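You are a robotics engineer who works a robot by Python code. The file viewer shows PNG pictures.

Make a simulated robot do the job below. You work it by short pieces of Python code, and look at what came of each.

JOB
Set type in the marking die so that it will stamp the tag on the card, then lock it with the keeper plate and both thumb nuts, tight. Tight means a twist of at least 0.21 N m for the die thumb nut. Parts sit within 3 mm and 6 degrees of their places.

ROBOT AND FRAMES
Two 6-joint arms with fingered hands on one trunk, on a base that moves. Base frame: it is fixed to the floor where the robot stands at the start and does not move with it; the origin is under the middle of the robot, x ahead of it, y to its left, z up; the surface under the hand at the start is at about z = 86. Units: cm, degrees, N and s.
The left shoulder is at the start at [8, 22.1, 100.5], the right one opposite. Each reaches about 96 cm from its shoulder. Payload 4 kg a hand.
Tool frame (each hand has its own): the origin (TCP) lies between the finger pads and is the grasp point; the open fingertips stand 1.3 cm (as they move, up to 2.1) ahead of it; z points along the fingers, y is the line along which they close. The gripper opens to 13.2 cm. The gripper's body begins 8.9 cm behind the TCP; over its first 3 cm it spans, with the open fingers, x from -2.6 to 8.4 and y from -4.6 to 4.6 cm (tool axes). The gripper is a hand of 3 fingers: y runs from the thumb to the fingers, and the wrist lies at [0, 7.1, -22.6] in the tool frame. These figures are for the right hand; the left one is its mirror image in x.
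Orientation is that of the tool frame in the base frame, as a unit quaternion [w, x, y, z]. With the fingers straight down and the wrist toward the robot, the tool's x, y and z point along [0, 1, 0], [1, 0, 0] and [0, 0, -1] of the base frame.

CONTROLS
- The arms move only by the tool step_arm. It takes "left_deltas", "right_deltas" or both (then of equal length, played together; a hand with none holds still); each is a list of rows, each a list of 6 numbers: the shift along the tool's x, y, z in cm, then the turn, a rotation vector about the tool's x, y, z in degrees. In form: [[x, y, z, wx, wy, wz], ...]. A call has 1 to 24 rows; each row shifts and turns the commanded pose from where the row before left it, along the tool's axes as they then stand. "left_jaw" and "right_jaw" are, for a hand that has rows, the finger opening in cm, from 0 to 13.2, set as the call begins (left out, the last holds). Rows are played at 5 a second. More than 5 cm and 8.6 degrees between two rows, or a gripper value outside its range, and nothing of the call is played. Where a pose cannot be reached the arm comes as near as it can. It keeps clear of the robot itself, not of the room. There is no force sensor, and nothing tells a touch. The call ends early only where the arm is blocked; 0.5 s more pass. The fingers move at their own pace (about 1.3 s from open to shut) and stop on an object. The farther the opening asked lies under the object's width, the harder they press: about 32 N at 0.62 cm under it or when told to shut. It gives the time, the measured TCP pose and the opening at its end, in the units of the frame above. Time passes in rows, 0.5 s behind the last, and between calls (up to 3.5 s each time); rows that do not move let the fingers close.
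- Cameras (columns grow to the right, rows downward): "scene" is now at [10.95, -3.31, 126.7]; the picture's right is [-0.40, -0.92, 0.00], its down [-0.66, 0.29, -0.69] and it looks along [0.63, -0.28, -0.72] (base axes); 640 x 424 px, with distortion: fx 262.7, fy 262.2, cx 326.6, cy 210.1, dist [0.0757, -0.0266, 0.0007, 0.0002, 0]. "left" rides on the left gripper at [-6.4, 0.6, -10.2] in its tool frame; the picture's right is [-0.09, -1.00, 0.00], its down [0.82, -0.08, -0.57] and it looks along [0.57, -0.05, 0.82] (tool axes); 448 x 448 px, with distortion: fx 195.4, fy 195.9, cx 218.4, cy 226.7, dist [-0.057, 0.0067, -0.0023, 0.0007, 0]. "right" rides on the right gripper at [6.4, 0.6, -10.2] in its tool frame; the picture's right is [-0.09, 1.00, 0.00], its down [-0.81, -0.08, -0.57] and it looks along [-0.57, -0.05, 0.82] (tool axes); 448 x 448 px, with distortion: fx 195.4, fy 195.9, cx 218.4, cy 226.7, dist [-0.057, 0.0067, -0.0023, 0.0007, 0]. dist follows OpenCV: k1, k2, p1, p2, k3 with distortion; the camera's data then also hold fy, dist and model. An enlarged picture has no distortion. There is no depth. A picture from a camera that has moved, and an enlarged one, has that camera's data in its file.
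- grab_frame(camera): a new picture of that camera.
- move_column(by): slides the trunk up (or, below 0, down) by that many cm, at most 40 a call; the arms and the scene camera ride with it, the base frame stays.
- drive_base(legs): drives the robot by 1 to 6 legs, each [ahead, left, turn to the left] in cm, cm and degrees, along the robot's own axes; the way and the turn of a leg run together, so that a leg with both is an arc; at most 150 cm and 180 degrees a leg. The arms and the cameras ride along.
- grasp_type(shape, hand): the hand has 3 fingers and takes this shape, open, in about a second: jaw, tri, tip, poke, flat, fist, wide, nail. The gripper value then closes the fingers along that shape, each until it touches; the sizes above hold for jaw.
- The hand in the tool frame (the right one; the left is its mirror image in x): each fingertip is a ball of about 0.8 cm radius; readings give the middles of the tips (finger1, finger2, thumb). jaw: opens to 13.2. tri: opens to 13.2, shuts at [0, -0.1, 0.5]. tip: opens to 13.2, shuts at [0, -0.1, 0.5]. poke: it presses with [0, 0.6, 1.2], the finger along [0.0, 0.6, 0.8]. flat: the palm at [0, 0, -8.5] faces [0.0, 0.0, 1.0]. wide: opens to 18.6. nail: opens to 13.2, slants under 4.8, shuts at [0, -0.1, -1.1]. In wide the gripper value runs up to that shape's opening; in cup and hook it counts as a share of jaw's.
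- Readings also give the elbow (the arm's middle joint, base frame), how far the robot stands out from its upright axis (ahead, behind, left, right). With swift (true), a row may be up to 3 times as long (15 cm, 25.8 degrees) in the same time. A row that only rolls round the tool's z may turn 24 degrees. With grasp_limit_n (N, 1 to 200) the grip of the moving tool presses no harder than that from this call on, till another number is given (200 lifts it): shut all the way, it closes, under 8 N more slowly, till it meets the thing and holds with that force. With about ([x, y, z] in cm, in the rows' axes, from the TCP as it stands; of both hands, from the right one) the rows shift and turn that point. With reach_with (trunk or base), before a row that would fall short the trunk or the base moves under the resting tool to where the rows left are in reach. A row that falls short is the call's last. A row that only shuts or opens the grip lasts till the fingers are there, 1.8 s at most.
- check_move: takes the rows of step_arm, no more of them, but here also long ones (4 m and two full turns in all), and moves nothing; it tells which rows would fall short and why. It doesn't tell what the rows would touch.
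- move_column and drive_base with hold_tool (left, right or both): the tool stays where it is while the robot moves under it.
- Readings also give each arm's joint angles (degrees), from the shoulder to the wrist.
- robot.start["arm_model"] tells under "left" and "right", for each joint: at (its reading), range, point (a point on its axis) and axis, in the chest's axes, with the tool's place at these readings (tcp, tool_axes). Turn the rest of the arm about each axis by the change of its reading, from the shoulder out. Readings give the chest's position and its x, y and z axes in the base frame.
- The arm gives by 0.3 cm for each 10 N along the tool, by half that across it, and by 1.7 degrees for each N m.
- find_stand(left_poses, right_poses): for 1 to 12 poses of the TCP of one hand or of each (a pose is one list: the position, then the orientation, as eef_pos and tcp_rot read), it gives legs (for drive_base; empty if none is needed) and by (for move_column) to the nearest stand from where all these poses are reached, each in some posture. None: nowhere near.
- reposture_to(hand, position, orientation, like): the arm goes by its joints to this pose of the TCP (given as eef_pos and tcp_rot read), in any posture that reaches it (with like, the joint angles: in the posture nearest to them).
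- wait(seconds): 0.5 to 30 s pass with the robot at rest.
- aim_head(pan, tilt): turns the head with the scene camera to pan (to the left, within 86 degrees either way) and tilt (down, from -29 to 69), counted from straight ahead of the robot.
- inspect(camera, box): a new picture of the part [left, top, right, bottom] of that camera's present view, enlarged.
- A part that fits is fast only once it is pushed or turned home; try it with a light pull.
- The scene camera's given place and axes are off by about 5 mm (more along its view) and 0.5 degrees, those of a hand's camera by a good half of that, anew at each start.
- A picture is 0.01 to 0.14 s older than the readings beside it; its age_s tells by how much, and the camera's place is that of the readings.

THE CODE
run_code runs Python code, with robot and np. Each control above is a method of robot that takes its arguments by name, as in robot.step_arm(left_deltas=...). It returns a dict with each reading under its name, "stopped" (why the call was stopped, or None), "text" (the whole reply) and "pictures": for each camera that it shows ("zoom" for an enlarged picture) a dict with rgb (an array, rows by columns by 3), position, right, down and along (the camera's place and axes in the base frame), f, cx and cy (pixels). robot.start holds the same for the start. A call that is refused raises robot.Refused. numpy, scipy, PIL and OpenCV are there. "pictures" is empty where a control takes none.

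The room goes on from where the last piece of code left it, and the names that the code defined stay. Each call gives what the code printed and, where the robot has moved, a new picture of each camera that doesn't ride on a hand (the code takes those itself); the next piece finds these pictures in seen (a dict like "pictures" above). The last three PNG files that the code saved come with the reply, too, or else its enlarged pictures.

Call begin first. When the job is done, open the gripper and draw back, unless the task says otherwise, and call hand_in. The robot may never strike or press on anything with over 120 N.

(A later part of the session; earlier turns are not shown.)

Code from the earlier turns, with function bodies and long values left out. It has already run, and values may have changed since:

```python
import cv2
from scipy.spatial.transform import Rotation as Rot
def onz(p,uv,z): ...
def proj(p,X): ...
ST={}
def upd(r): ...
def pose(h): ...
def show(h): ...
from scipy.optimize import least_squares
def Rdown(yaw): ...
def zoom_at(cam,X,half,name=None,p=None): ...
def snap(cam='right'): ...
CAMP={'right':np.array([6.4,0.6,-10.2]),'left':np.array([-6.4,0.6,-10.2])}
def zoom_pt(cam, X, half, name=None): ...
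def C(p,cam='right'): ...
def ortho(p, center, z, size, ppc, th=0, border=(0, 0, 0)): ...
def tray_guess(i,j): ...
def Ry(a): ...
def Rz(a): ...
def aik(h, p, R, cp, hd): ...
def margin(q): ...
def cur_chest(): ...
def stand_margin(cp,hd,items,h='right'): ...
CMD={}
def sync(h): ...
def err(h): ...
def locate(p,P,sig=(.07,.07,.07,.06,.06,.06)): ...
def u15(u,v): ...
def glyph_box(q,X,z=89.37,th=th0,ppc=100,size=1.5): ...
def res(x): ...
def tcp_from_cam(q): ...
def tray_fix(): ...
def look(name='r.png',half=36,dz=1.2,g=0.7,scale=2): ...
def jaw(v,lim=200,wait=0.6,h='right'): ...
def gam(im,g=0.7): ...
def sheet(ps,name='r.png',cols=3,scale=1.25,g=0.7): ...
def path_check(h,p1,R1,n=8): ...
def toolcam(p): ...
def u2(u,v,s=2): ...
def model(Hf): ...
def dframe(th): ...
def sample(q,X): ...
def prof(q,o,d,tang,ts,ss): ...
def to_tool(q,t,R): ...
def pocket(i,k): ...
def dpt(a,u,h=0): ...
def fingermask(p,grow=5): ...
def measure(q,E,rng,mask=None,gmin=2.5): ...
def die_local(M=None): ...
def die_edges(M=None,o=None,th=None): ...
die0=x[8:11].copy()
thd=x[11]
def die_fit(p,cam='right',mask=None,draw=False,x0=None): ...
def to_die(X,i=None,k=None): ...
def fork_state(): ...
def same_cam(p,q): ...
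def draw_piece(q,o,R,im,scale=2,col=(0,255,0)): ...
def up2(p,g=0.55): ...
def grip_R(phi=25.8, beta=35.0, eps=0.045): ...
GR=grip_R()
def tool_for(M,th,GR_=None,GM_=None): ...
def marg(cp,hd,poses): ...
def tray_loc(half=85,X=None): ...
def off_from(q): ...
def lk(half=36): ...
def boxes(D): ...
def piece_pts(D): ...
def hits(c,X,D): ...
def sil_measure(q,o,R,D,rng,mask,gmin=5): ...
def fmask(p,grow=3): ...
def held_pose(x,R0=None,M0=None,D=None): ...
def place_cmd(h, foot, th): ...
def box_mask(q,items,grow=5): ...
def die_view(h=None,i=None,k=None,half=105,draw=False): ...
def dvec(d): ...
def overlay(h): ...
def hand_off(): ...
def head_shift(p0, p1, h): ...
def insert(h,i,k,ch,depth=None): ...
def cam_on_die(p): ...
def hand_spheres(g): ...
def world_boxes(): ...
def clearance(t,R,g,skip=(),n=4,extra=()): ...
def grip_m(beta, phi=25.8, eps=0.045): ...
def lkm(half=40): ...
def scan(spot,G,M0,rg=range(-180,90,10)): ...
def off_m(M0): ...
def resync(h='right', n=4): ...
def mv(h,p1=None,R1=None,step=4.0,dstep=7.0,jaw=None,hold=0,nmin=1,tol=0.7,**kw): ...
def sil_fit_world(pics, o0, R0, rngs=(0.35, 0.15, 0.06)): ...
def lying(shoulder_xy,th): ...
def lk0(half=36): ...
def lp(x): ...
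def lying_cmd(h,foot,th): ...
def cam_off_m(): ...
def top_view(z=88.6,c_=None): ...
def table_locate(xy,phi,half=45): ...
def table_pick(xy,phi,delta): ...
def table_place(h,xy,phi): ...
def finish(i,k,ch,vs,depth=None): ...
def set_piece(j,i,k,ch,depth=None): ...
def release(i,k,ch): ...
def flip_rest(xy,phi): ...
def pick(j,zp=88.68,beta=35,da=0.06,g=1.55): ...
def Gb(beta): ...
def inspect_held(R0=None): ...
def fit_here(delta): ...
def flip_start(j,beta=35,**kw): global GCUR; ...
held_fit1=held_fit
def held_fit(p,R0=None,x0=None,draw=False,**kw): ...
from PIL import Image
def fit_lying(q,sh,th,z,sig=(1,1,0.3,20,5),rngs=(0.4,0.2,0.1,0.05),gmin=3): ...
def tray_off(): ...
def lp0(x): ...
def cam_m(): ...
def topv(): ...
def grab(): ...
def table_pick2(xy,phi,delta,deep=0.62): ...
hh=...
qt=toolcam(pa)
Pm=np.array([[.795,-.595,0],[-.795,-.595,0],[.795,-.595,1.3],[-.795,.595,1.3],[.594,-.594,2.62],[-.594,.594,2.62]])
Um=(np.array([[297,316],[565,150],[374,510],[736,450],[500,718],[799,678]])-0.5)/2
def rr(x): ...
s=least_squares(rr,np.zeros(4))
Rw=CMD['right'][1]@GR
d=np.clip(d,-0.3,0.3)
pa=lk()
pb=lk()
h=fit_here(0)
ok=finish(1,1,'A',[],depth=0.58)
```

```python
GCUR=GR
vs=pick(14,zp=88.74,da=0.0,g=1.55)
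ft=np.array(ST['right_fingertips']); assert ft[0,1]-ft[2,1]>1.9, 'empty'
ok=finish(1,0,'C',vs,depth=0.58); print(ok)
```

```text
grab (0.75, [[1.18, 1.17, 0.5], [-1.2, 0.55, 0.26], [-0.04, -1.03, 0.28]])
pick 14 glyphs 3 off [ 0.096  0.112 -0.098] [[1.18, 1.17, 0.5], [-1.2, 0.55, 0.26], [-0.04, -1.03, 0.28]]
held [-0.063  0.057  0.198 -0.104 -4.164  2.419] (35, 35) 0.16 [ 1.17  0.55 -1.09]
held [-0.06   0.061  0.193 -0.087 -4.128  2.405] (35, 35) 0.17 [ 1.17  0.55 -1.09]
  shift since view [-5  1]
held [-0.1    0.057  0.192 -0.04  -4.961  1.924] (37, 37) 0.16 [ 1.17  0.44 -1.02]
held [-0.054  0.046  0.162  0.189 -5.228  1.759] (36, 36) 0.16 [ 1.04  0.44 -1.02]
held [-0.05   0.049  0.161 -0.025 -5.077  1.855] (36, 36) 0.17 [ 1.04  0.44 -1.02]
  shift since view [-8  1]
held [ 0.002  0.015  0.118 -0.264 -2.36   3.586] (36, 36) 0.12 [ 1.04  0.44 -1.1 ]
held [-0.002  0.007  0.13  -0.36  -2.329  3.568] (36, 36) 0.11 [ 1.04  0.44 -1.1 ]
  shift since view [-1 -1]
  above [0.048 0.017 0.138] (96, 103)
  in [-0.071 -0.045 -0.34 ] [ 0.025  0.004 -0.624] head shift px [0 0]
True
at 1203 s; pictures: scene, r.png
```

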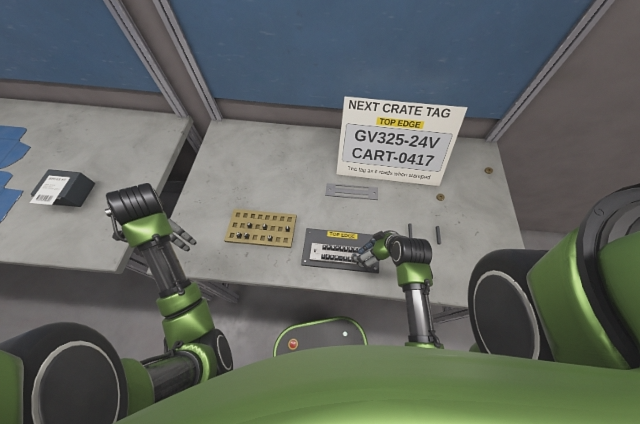

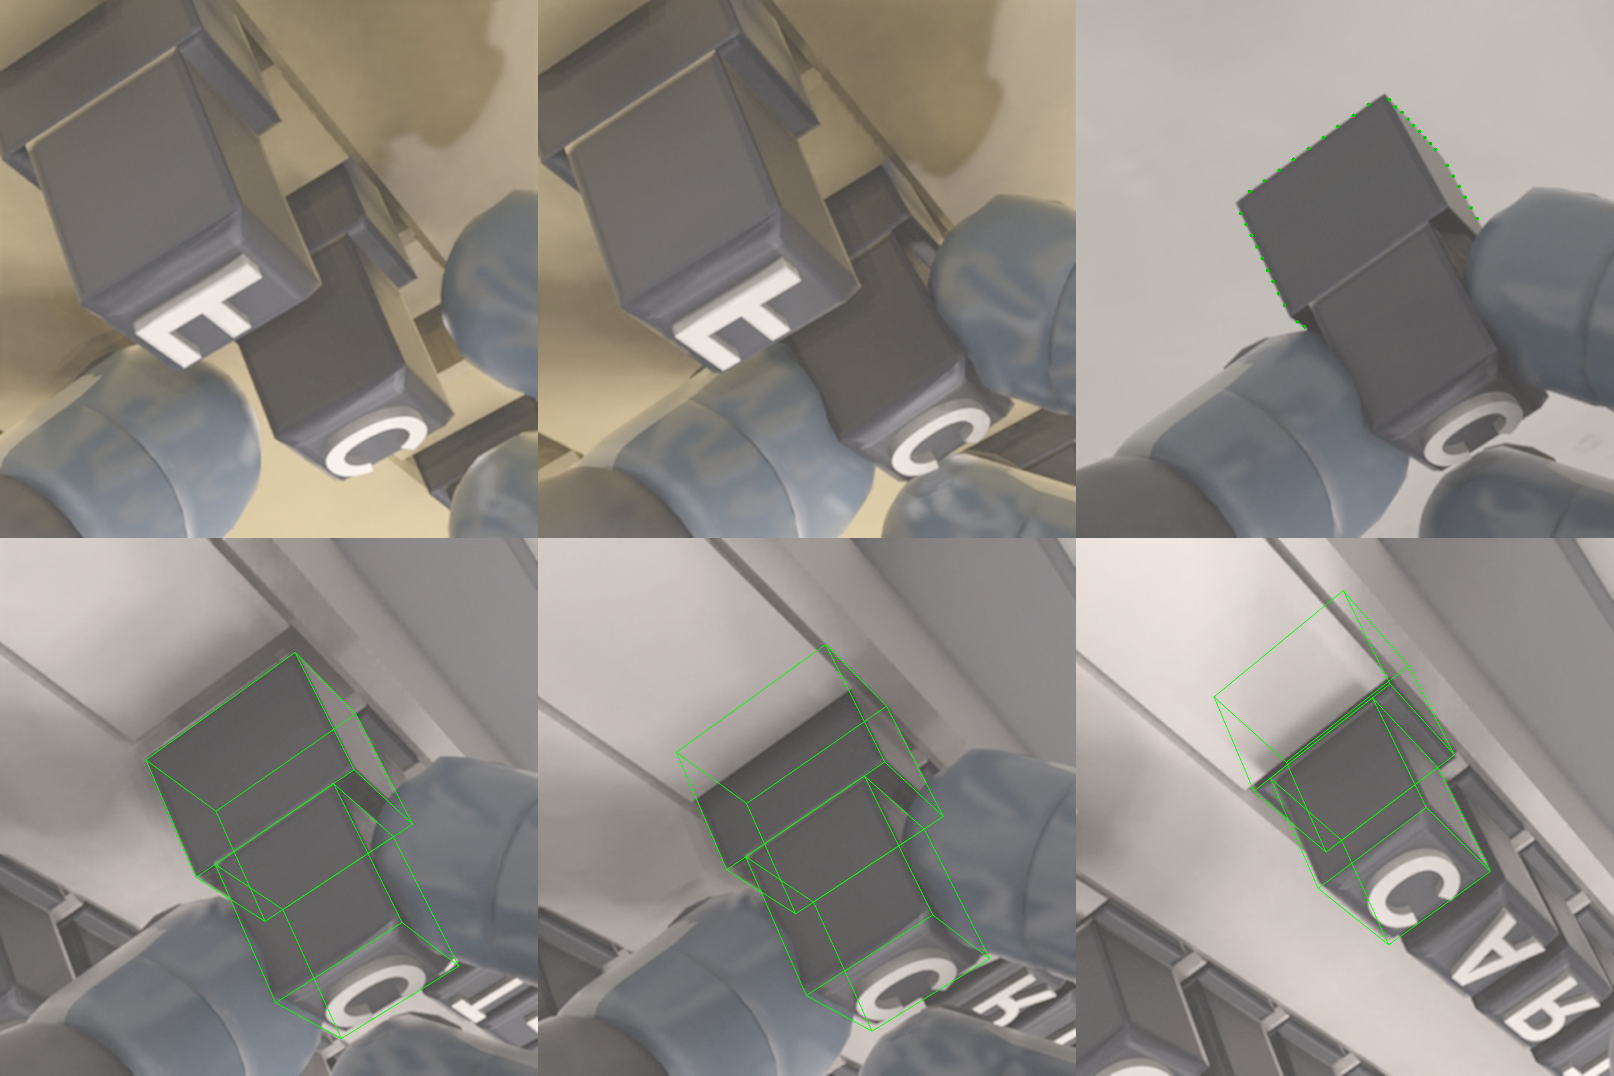

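```python
mv('right',CMD['right'][0]+[0,0,6],jaw=9,grasp_limit_n=200)
# camera straight above the die, picture's right along -u
def cam_pose(c,look,up):
    # tool pose that puts the right camera at c, looking at `look`, with the picture's up toward `up`
    al=np.array(look,float)-c; al/=np.linalg.norm(al); rt=np.cross(al,up); rt/=np.linalg.norm(rt); dn=np.cross(al,rt)
    r0=np.array([-0.0936,0.9956,0]); a0=np.array([-0.5718,-0.0536,0.8186]); d0=np.cross(a0,r0)
    R=np.array([rt,dn,al]).T@np.array([r0,d0,a0]); R=Rot.from_matrix(R).as_matrix()
    return np.array(c,float)-R@CAMP['right'],R
t,R=dpt(0,9,9),Rdown(170)
print(path_check('right',t,R,3).round(0))
mv('right',t,R,hold=3)
p=zoom_pt('right',dpt(0,0,1.4),150); q=cam_on_die(p); print(q['n'],q['x'],to_die(q['position']))
im=ortho(q,die0,91.1,(22,8),70,thd)
pc=zoom_at('scene',np.array([66,-57,100]),55)
Image.fromarray(np.vstack([im,im[:,::-1]])).save('a.png'); Image.fromarray(pc['rgb']).save('b.png')
```

```text
[[  12.  -30.    0.  131.   10.  -68. -138.]
 [ -11.  -25.    0.  129.   -9.  -71. -125.]
 [ -28.  -17.    0.  124.  -24.  -79. -121.]
 [ -40.   -8.    0.  115.  -34.  -85. -124.]]
(129, 129) [-0.008 -0.078 -0.046 -0.02   0.002  0.037] [-0.73   2.588 19.191]
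at 1206 s; pictures: scene, a.png, b.png
```

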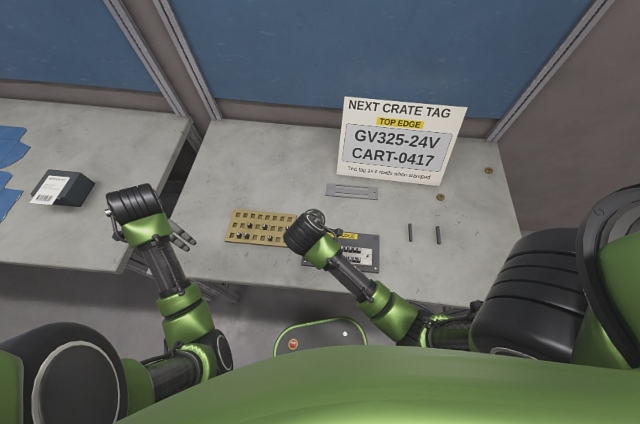

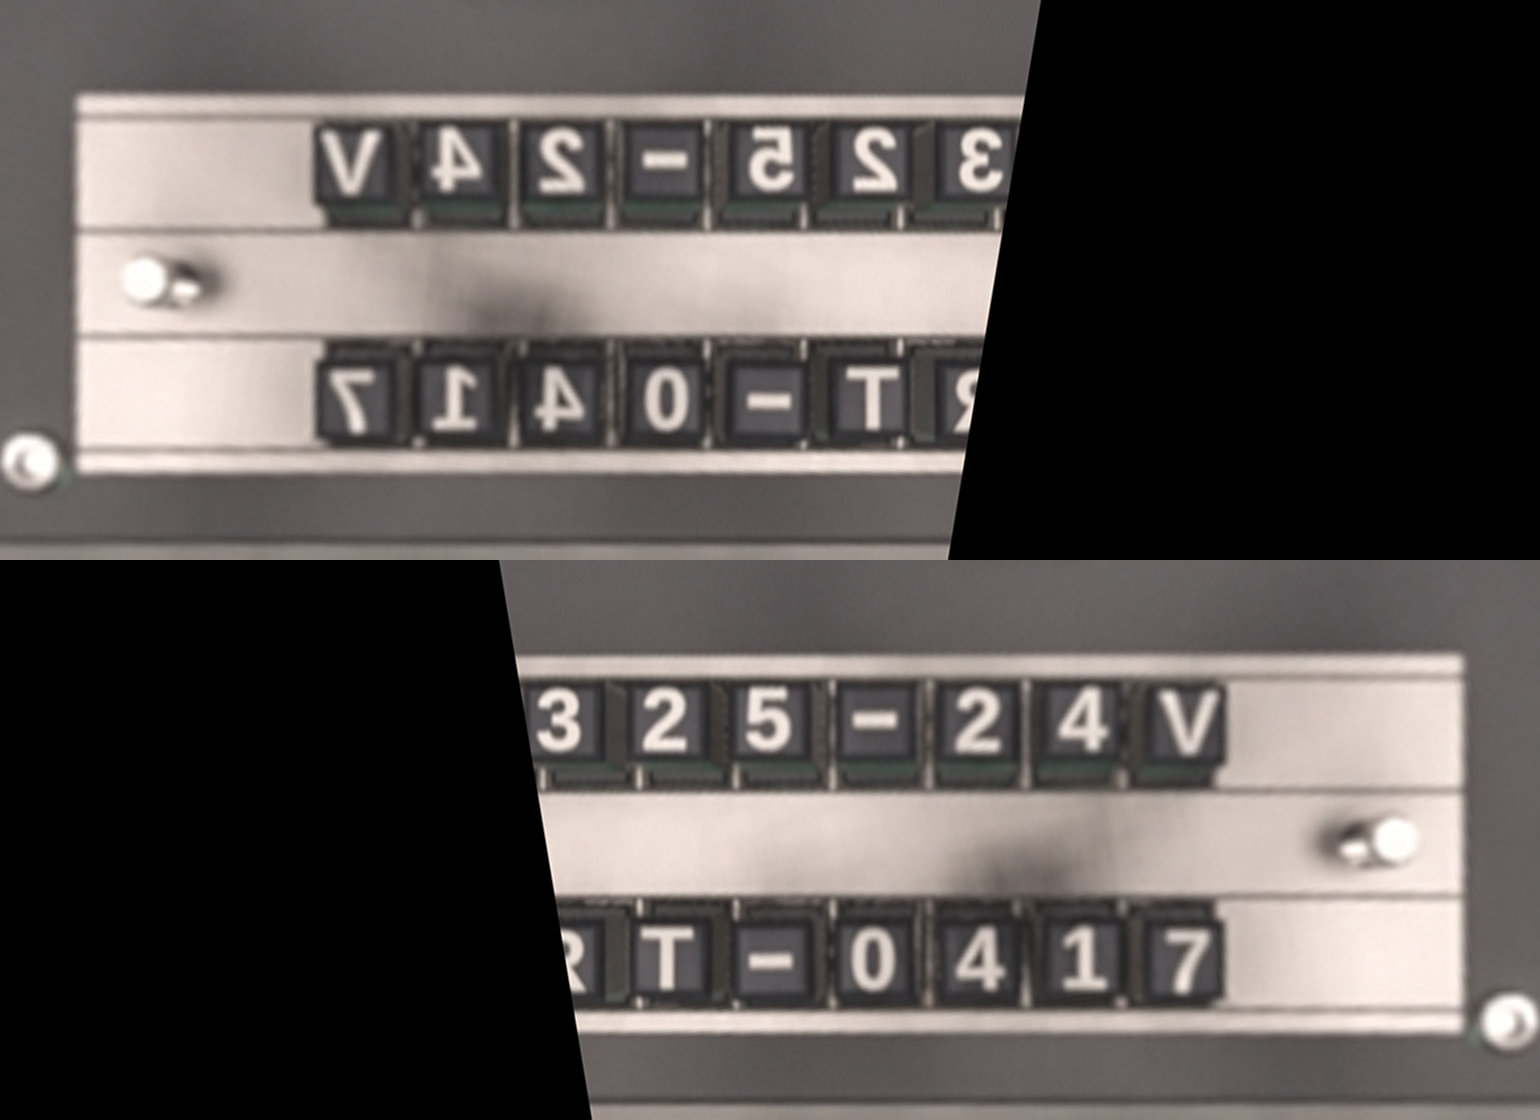

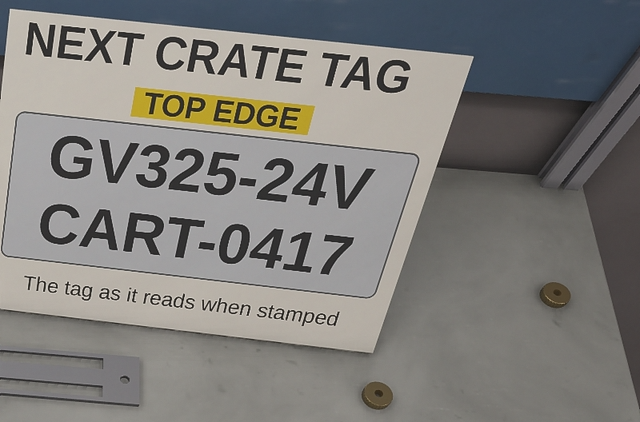

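```python
SV={1:[],-1:[]}
def stud_views():
    p=zoom_pt('right',dpt(0,CUR_U,0.5),130); q=cam_on_die(p); print(q['n'],to_die(q['position']))
    return q
CUR_U=3; q=stud_views(); SV[1].append(same_cam(zoom_pt('right',dpt(0,8.9,0.9),30),q))
mv('right',dpt(0,17,6),Rdown(170),hold=3); CUR_U=6; q=stud_views(); SV[1].append(same_cam(zoom_pt('right',dpt(0,8.9,0.9),30),q))
mv('right',dpt(0,5,6),Rdown(170),hold=3); CUR_U=-2; q=stud_views(); qR=q
SV[-1].append(same_cam(zoom_pt('right',dpt(0,-8.9,0.9),30),q)); SV[1].append(same_cam(zoom_pt('right',dpt(0,8.9,0.9),30),q))
mv('right',dpt(0,-2,6),Rdown(160),hold=3); CUR_U=-4; q=stud_views(); SV[-1].append(same_cam(zoom_pt('right',dpt(0,-8.9,0.9),30),q))
im=ortho(q,dpt(0,-3),91.1,(18,8),70,thd)
Image.fromarray(im[:,::-1]).save('a.png')
mv('right',dpt(0,-10,5),Rdown(150),hold=3); CUR_U=-4; q=stud_views(); SV[-1].append(same_cam(zoom_pt('right',dpt(0,-8.9,0.9),30),q))
sheet(SV[1]+SV[-1],'b.png',cols=3,scale=1.3,g=0.8)
```

```text
(159, 160) [-0.727  2.587 19.193]
(104, 104) [-0.67  10.575 16.051]
(172, 173) [-0.452 -1.654 16.084]
(218, 218) [-1.652 -8.519 16.002]
(172, 176) [ -2.826 -16.062  15.176]
at 1211 s; pictures: scene, a.png, b.png
```

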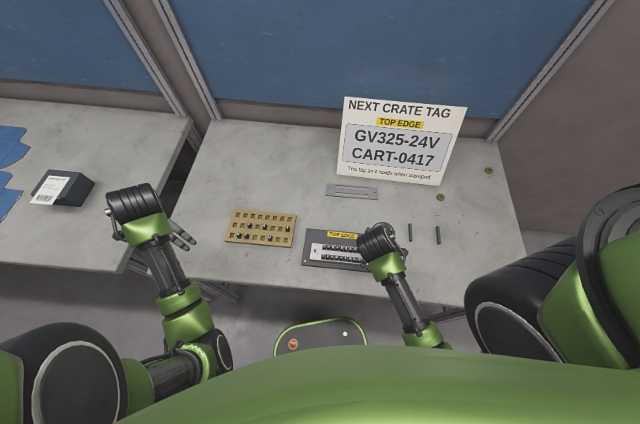

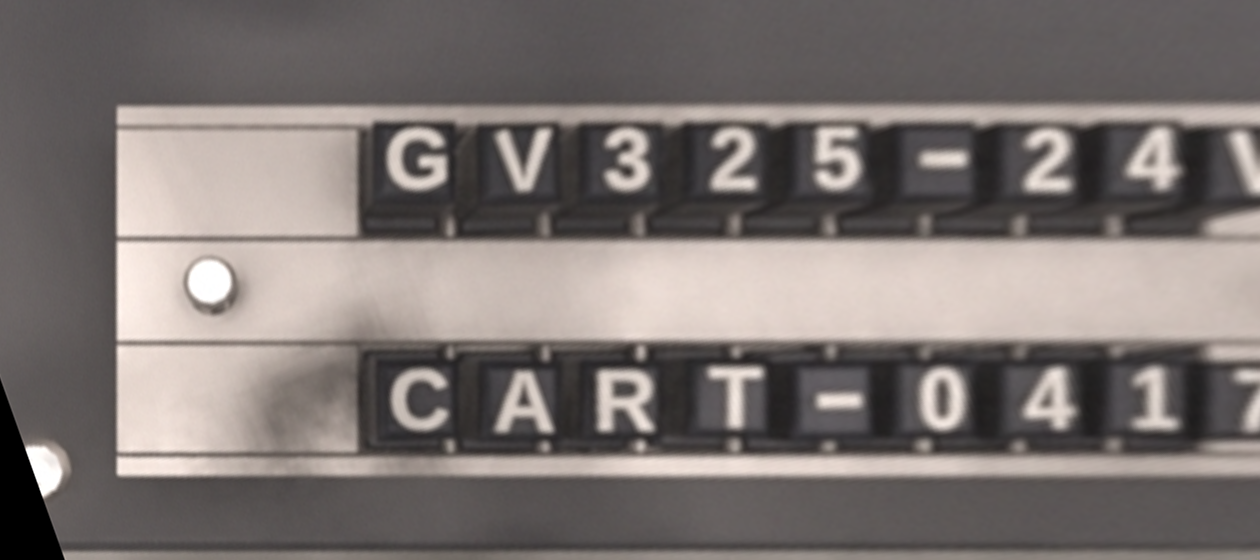

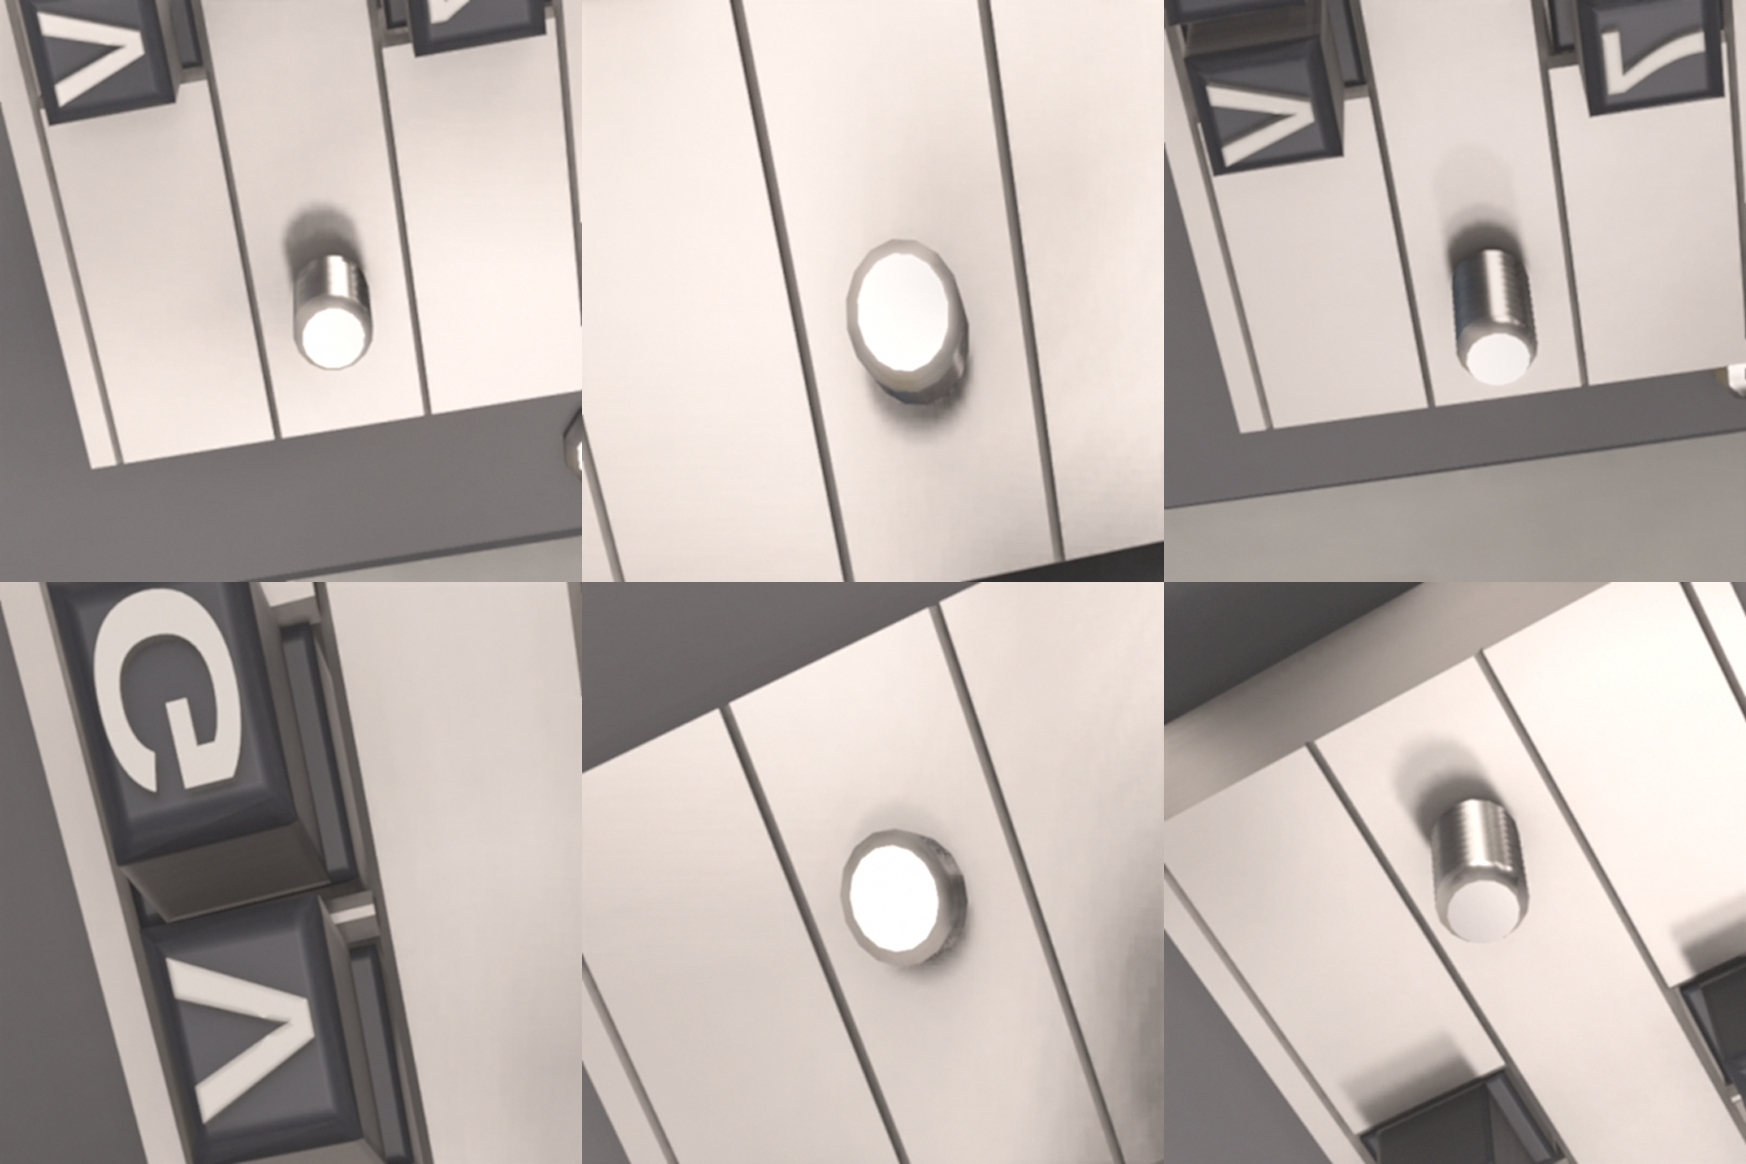

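```python
def tri2(obs):
    X0=onz(obs[0][0],np.array(obs[0][1],float),90)[0]
    s=least_squares(lambda X:np.ravel([proj(p_,X)[0]-np.array(uv) for p_,uv in obs]),X0); return s.x,s.fun.round(1)
for obs in ([(SV[1][0],(333,339)),(SV[1][1],(321,312)),(SV[1][2],(334,358))],[(SV[-1][1],(312,316)),(SV[-1][2],(319,329))]):
    X,r_=tri2([(p_,np.array(uv)/1.3-0.2) for p_,uv in obs]); print(X,to_die(X),r_)
KP=np.array([56,-38,86.5])
for yaw in (150,170): print(path_check('right',KP+[0,8,9],Rdown(yaw),2).round(0))
```

```text
[ 29.463 -16.699  90.99 ] [-0.013  9.01   1.391] [ 0.1 -0.6  0.1  0.1 -0.2  0.4]
[ 27.7   -34.622  90.999] [-0.018 -9.     1.4  ] [-0.  0.  0. -0.]
[[ -13.  -26.    0.  122.  -33.  -72. -124.]
 [  -8.   -3.    0.  104.  -30.  -74. -130.]
 [  -6.   19.    0.   76.  -30.  -68. -129.]]
[[ -13.  -26.    0.  122.  -33.  -72. -124.]
 [  -7.   -5.    0.  105.  -24.  -69. -141.]
 [  -4.   17.    0.   80.  -17.  -60. -152.]]
at 1211 s; pictures: none, as the robot has not moved
```

```python
pz=zoom_at('scene',KP+[0,-8,0],50,'a.png')
ps=snap('scene')
for nm,uv in (('card bl',(338,177)),('card br',(440,185.5)),('nut1',(440,197)),('nut2',(488,170.5))): print(nm,onz(ps,np.array(uv,float),86.3))
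print(ps['position'])
mv('right',CMD['right'][0]+[0,0,3]); mv('right',np.array([52,-31,96]),Rdown(170),jaw=11,hold=3)
pk=C(snap('right')); print(pk['position'])
Image.fromarray(ortho(pk,KP,86.5,(32,20),50,0)).save('b.png')
```

```text
card bl [[ 63.473 -24.602  86.3  ]]
card br [[ 58.976 -65.659  86.3  ]]
nut1 [[ 53.567 -64.573  86.3  ]]
nut2 [[ 66.164 -86.39   86.3  ]]
[ -0.13 -19.59 176.63]
[ 50.6   -37.353 106.055]
at 1214 s; pictures: scene, a.png, b.png
```

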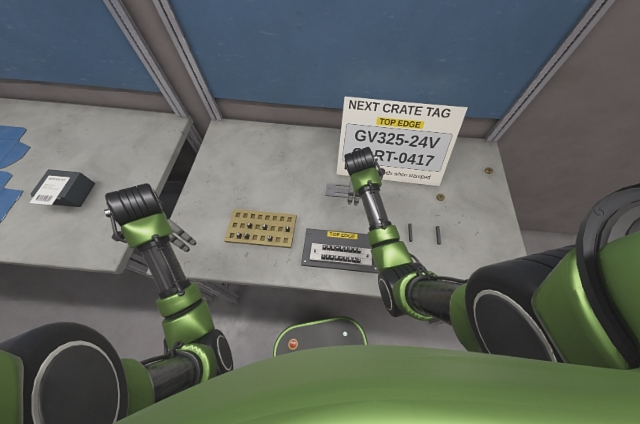

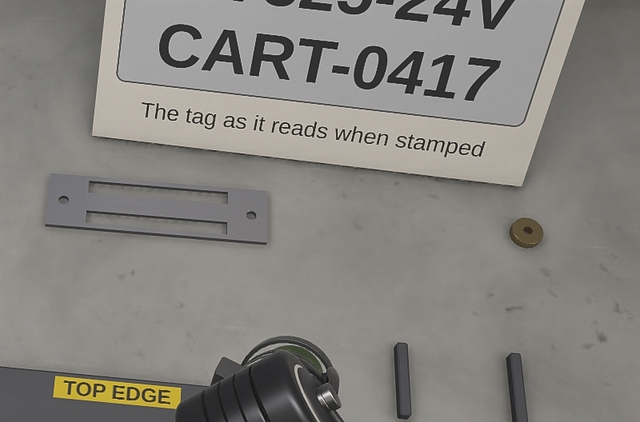

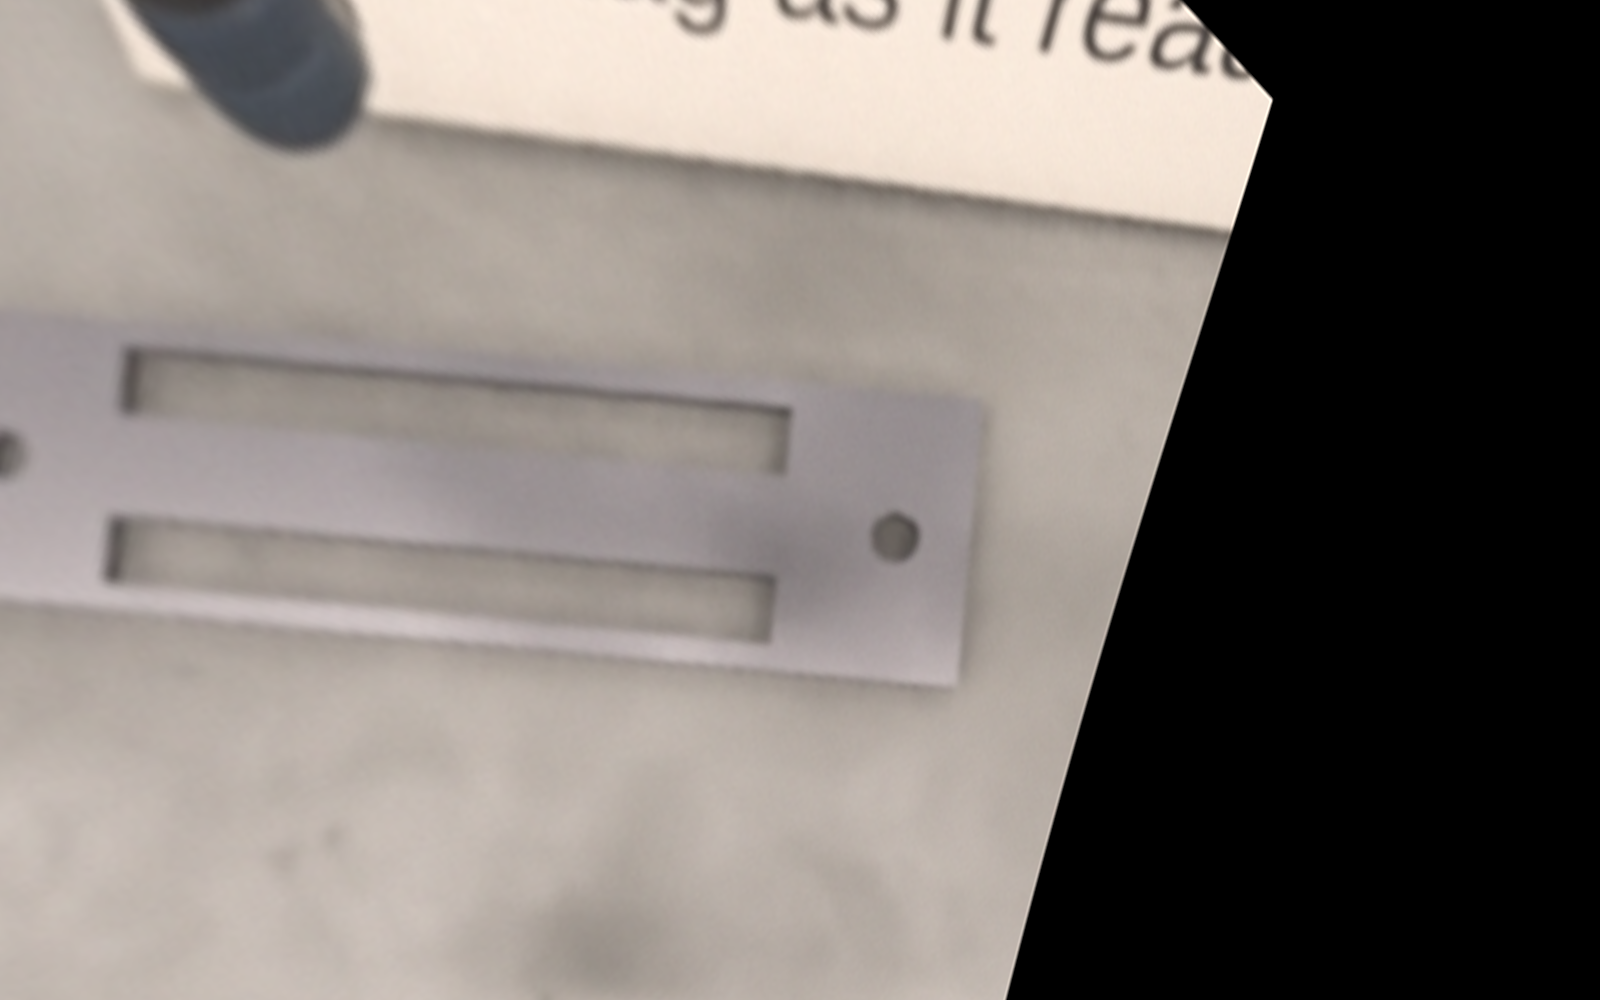

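```python
KP=np.array([56.1,-30.9,86.55]); thk=-5.3
mv('right',np.array([50,-24,91]),Rdown(170),jaw=5,hold=3)
KV=[C(zoom_pt('right',KP+[0,6,0],110)),C(zoom_pt('right',KP+[0,-3,0],110))]
KZ=[C(zoom_pt('right',KP+[0.8,8.5,0],45))]
mv('right',np.array([48,-34,91]),Rdown(150),hold=3)
KV+=[C(zoom_pt('right',KP+[0,-6,0],110))]; KZ+=[C(zoom_pt('right',KP+[-0.8,-8.5,0],45))]
print([p_['position'] for p_ in KV])
sheet([up2(p_) for p_ in KZ],'a.png',cols=2,scale=1,g=0.9)
Image.fromarray(np.vstack([ortho(p_,KP,86.55,(24,8),70,thk) for p_ in KV])).save('b.png')
```

```text
[array([ 48.63 , -30.284, 101.166]), array([ 48.63 , -30.284, 101.166]), array([ 44.517, -39.499, 101.266])]
at 1217 s; pictures: scene, a.png, b.png
```

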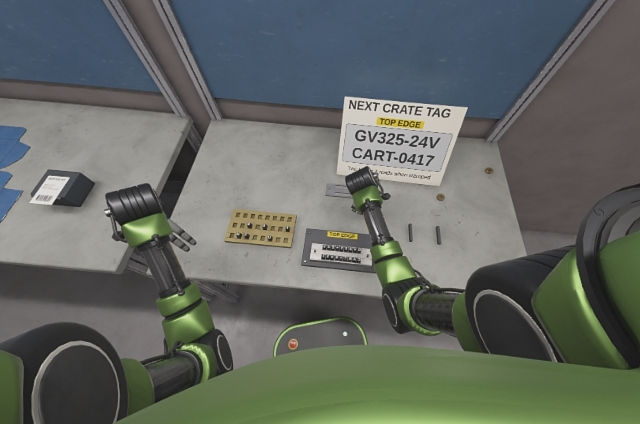

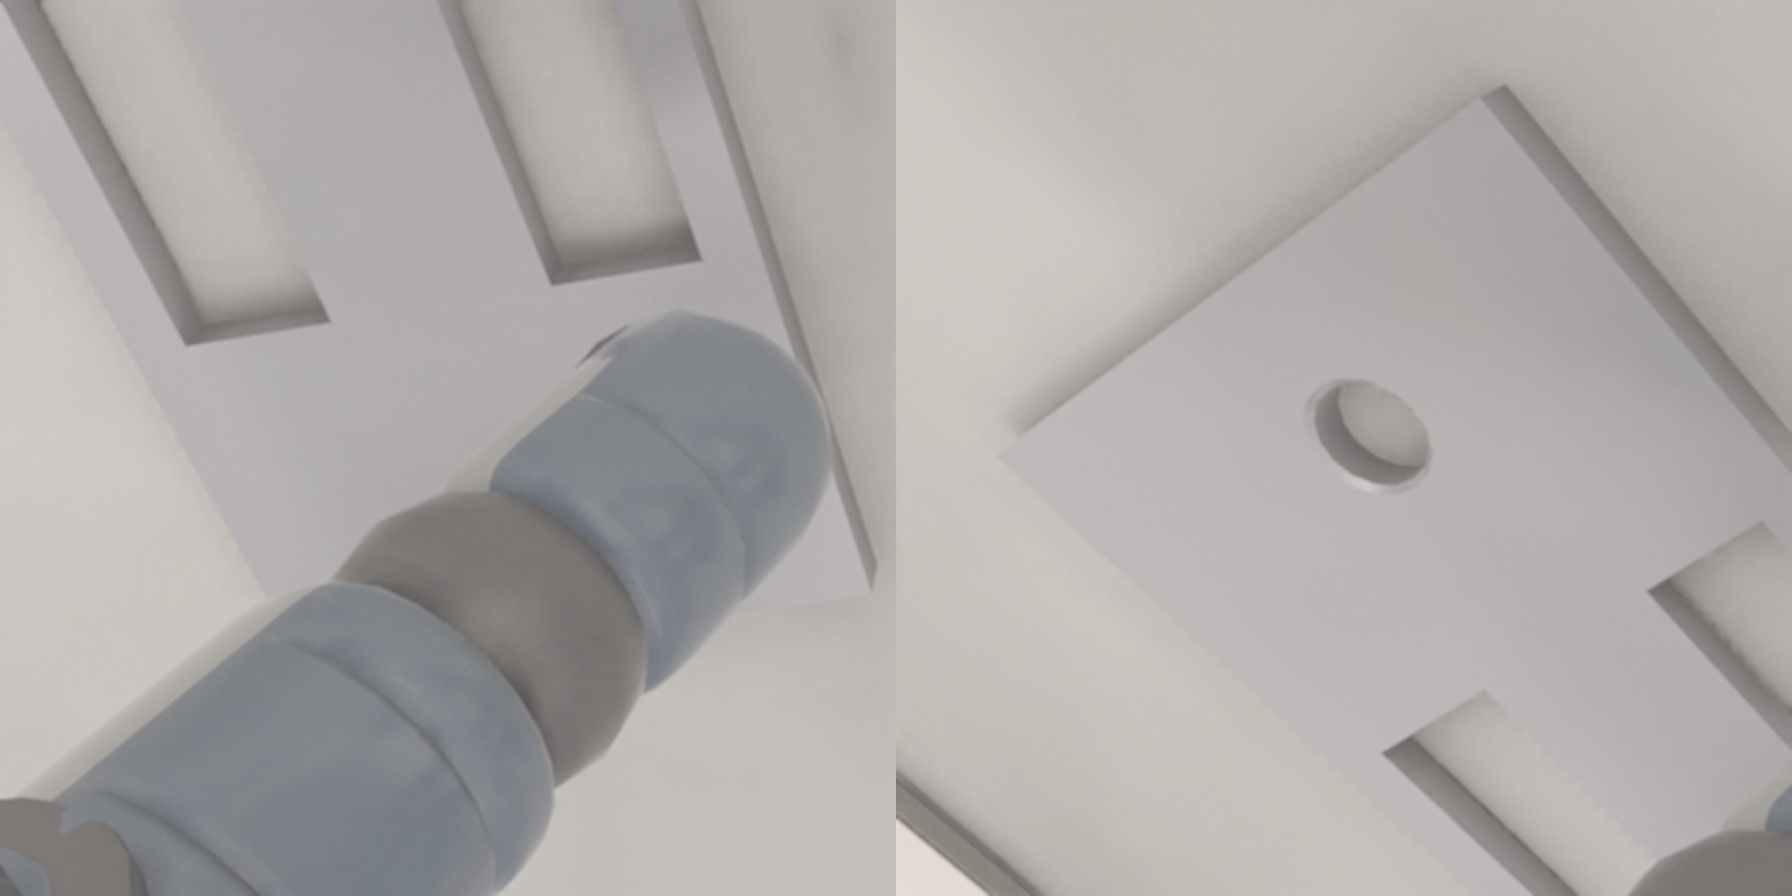

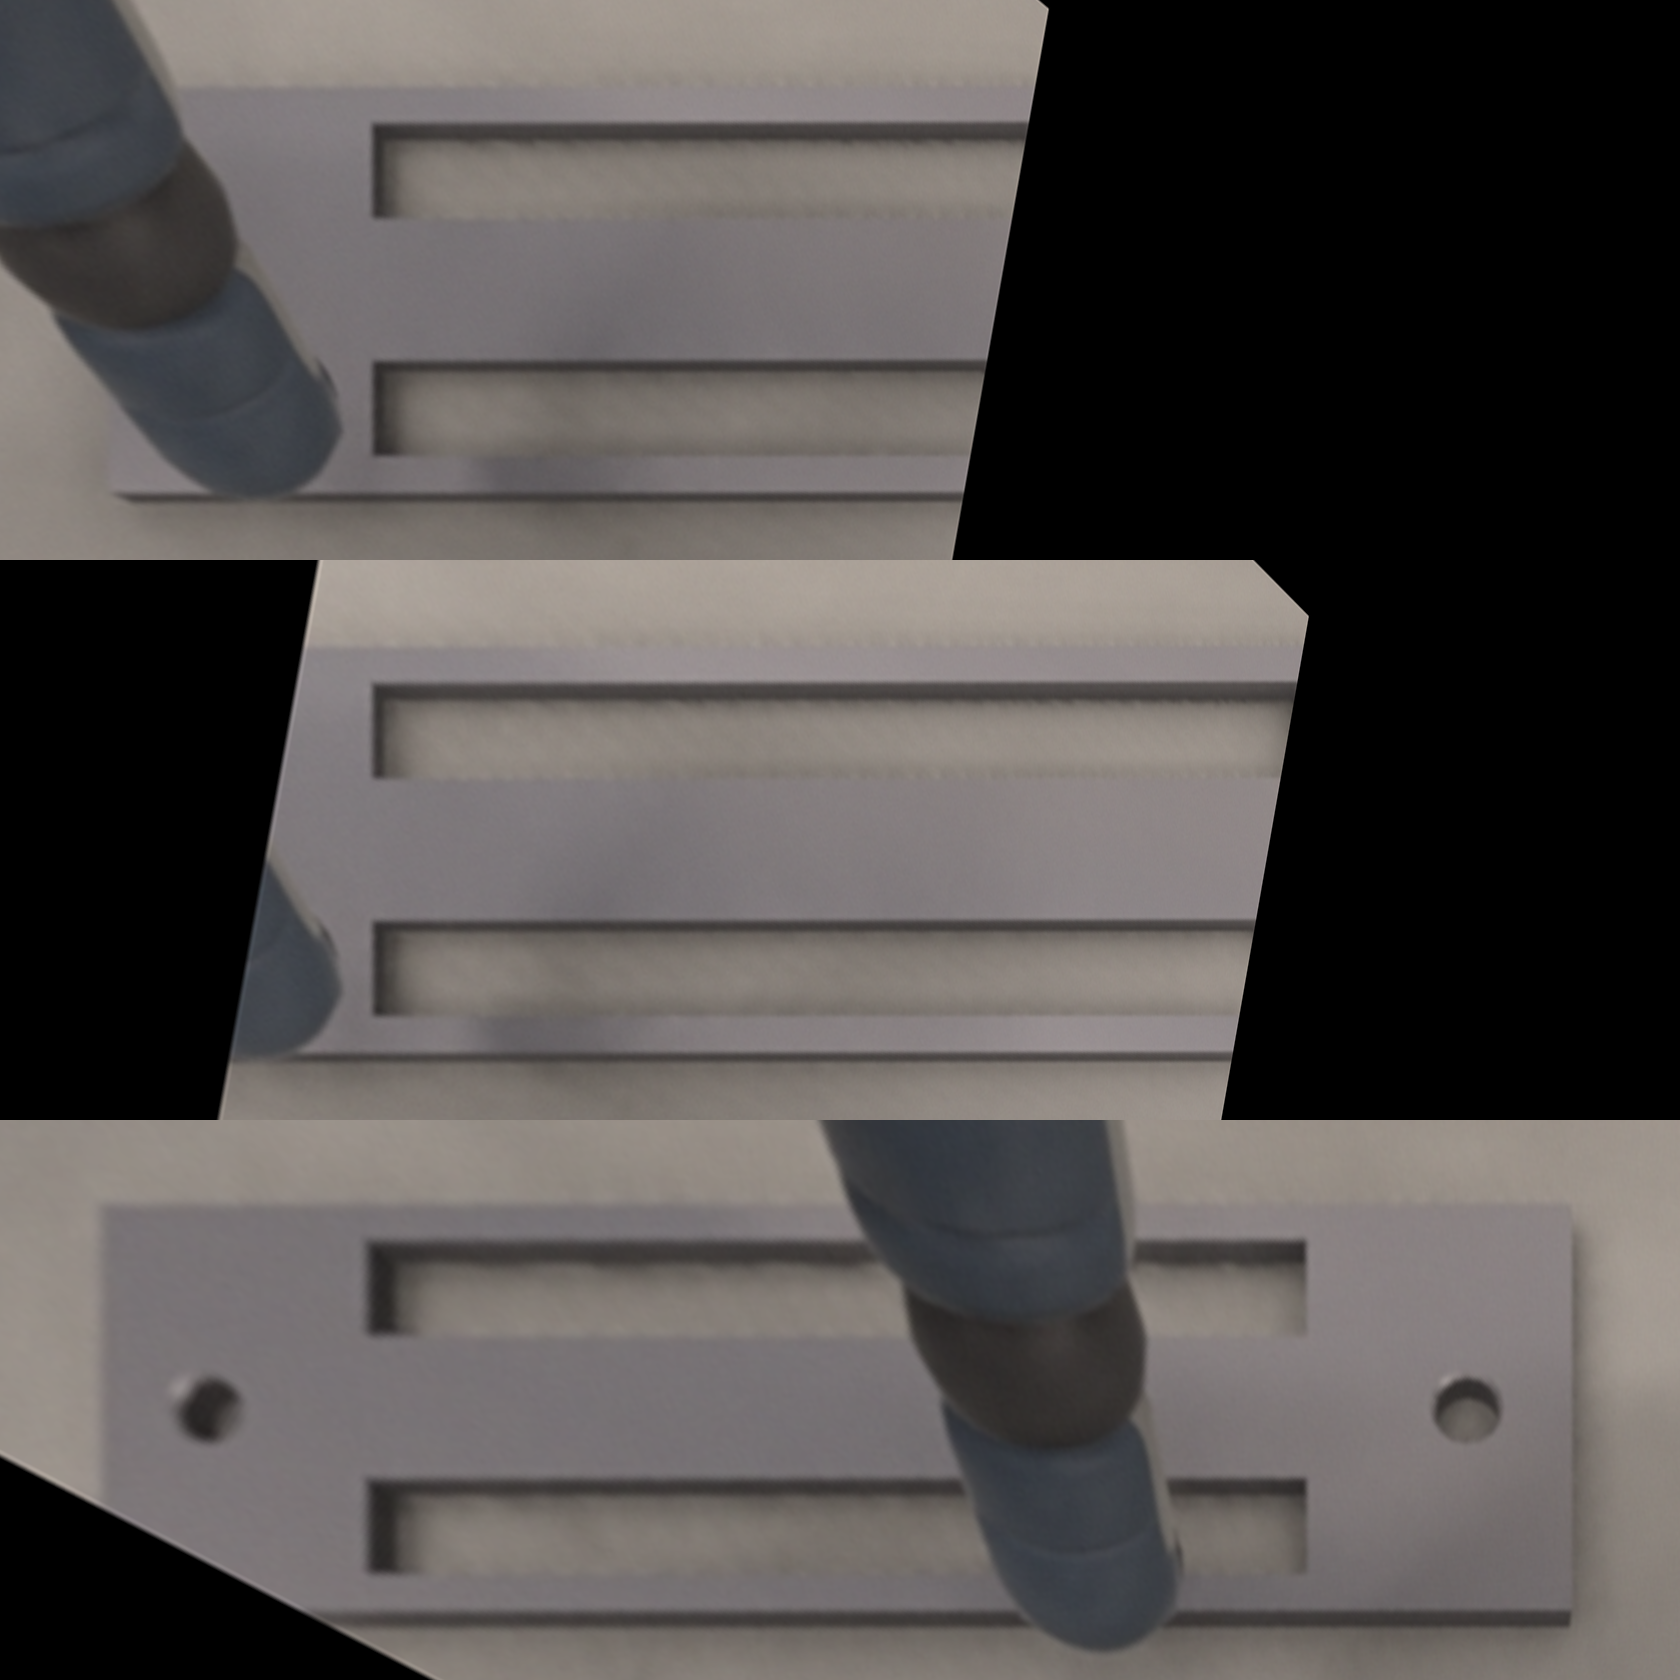

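```python
KP=KP+np.array([-0.13,0.01,-0.05]); print(KP)
mv('right',CMD['right'][0]+[0,0,7]); mv('right',np.array([47,-13,98]),Rdown(180))
upd(robot.grasp_type(shape='nail',hand='right')); print(ST['right_fingertips'],ST['right_finger_gap'])
sync('left')
Rl=Rot.from_rotvec([np.radians(-25),0,0]).as_matrix()@Rdown(185); print(Rl[:,2])
tl=np.array([46.5,-3,92.5]); print(tl+Rl@CAMP['left'])
print(path_check('left',[44,12,104],Rdown(205),3).round(0))
mv('left',[44,12,104],Rdown(205)); print(path_check('left',tl,Rl,3).round(0)); mv('left',tl,Rl,step=2.5,hold=2)
NV={}
for g in (7.0,5.8,4.7,3.5,2.0):
    print(g,jaw(g)); NV[g]=C(zoom_pt('left',np.array([47,-13,99]),70),'left')
sheet(list(NV.values()),'a.png',cols=3,scale=1.3,g=0.9)
```

```text
[ 55.97 -30.89  86.5 ]
[[1.22, 7.22, 0.64], [-1.22, 7.19, 0.46], [0.01, -7.45, 0.37]] 13.01
[ 0.    -0.423 -0.906]
[45.344  7.042 99.072]
[[  16.   -1.    0.  120.  -18.  -84. -155.]
 [   9.    2.    0.  116.  -17.  -81. -157.]
 [   3.    6.    0.  110.  -14.  -78. -160.]
 [  -2.   11.    0.  103.  -11.  -75. -164.]]
[[  -2.   11.    0.  103.  -11.  -75. -164.]
 [  -3.    9.    0.   98.   -1.  -68. -165.]
 [  -5.    9.    0.   90.   10.  -60. -169.]
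 [  -6.   11.    0.   80.   23.  -52. -177.]]
OFF [-0.25   1.74   1.47   3.288  0.845  2.92 ]
clock: 1224.7
left_eef_pos: [46.25, -1.26, 93.97]
left_tcp_rot: [0.14, 0.742, -0.644, 0.126]
left_finger_gap: 13.19
left_shape: jaw
left_fingertips: [[-1.23, 7.42, 0.54], [1.17, 7.41, 0.54], [0.0, -7.48, 0.35]]
left_joint angles: [-6.0, 10.1, 0.0, 84.9, 16.8, -55.9, -172.4]
left_elbow: [4.53, 3.53, 116.21]
left hand out of reach, approached as far as the arm can: row 8 (row 8: joint 6 at its end (1 is at the shoulder); short by 2.2 cm and 4.0 degrees)
right_eef_pos: [47.0, -12.97, 98.18]
right_tcp_rot: [0.004, 0.709, -0.705, 0.0]
right_finger_gap: 13.09
right_shape: nail
right_fingertips: [[1.25, 7.35, 0.51], [-1.21, 7.47, 0.53], [-0.03, -7.49, 0.42]]
right_joint angles: [-26.2, 14.1, 0.0, 88.6, -23.5, -70.4, -142.9]
right_elbow: [12.09, -33.06, 117.04]
left joints allow a turn about the tool's z of: [0.0, -130.0]
trunk travel left (down, up): [-77.7, 6.3]
robot x, y, heading: [-9.82, -20.1, 9.8]
stands out: [67.1, 29.0, 30.0, 31.6]
chest position: [-9.48, -20.0, 152.53]
chest axes: [[0.9853, 0.1708, -0.0025], [-0.1708, 0.9853, -0.0003], [0.0024, 0.0007, 1.0]]
head pan, tilt: [-10.0, 62.0]
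Traceback (most recent call last):
  File "code137", line 8, in <module>
    mv('left',[44,12,104],Rdown(205)); print(path_check('left',tl,Rl,3).round(0)); mv('left',tl,Rl,step=2.5,hold=2)
                                                                                   ~~^^^^^^^^^^^^^^^^^^^^^^^^^^^^^^
  File "code73", line 16, in mv
    print('OFF',e); print(r['text']); sync(h); raise RuntimeError('move fell short')
                                               ^^^^^^^^^^^^^^^^^^^^^^^^^^^^^^^^^^^^^
RuntimeError: move fell short
at 1225 s; pictures: scene
```

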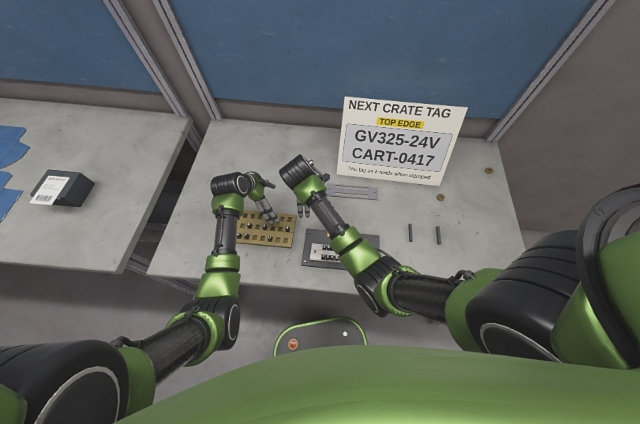

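```python
NV={}
for g in (7.0,5.8,4.7,3.5,2.0,0.0):
    print(g,jaw(g)); NV[g]=C(zoom_pt('left',np.array([47,-13,99.5]),70),'left')
print(NV[7.0]['position'])
def plane_view(p,o,ex,ey,size,ppc):
    w,h=int(size[0]*ppc),int(size[1]*ppc)
    uu,vv=np.meshgrid((np.arange(w)-(w-1)/2)/ppc,(np.arange(h)-(h-1)/2)/ppc)
    X=o+uu[...,None]*ex+vv[...,None]*ey; uv=proj(p,X.reshape(-1,3)).reshape(h,w,2).astype(np.float32)
    return cv2.remap(p['rgb'],uv[...,0],uv[...,1],cv2.INTER_CUBIC)
t,R=pose('right'); ims=[]
for g,p_ in NV.items():
    im=plane_view(p_,t+R@[-0.6,0,-1.5],R[:,1],R[:,2],(12,7),70)
    for k in range(-6,7): cv2.line(im,(420+70*k,470),(420+70*k,489),(255,0,0),1)
    for k in range(-4,3): cv2.line(im,(410,int(245+70*(k+1.5))),(430,int(245+70*(k+1.5))),(255,0,0) if k else (0,0,255),1)
    ims.append(im)
Image.fromarray(np.vstack([np.hstack(ims[i:i+2]) for i in (0,2,4)])).save('a.png')
```

```text
7.0 (7.01, [[1.18, 4.28, 0.4], [-1.19, 4.32, 0.43], [0.03, -4.4, 0.28]])
5.8 (5.83, [[1.19, 3.75, -0.36], [-1.2, 3.63, -0.39], [0.03, -3.81, -0.46]])
4.7 (4.78, [[1.22, 3.18, -1.17], [-1.18, 3.2, -1.08], [-0.01, -3.34, -1.23]])
3.5 (3.5, [[1.2, 2.48, -1.06], [-1.17, 2.71, -1.1], [0.04, -2.61, -1.3]])
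2.0 (1.98, [[1.21, 1.84, -1.11], [-1.27, 1.83, -1.12], [0.03, -1.85, -1.11]])
0.0 (0.0, [[1.24, 0.27, -1.23], [-1.23, 0.17, -1.22], [-0.03, -0.11, -1.46]])
[ 44.626   8.213 101.217]
at 1235 s; pictures: scene, a.png
```

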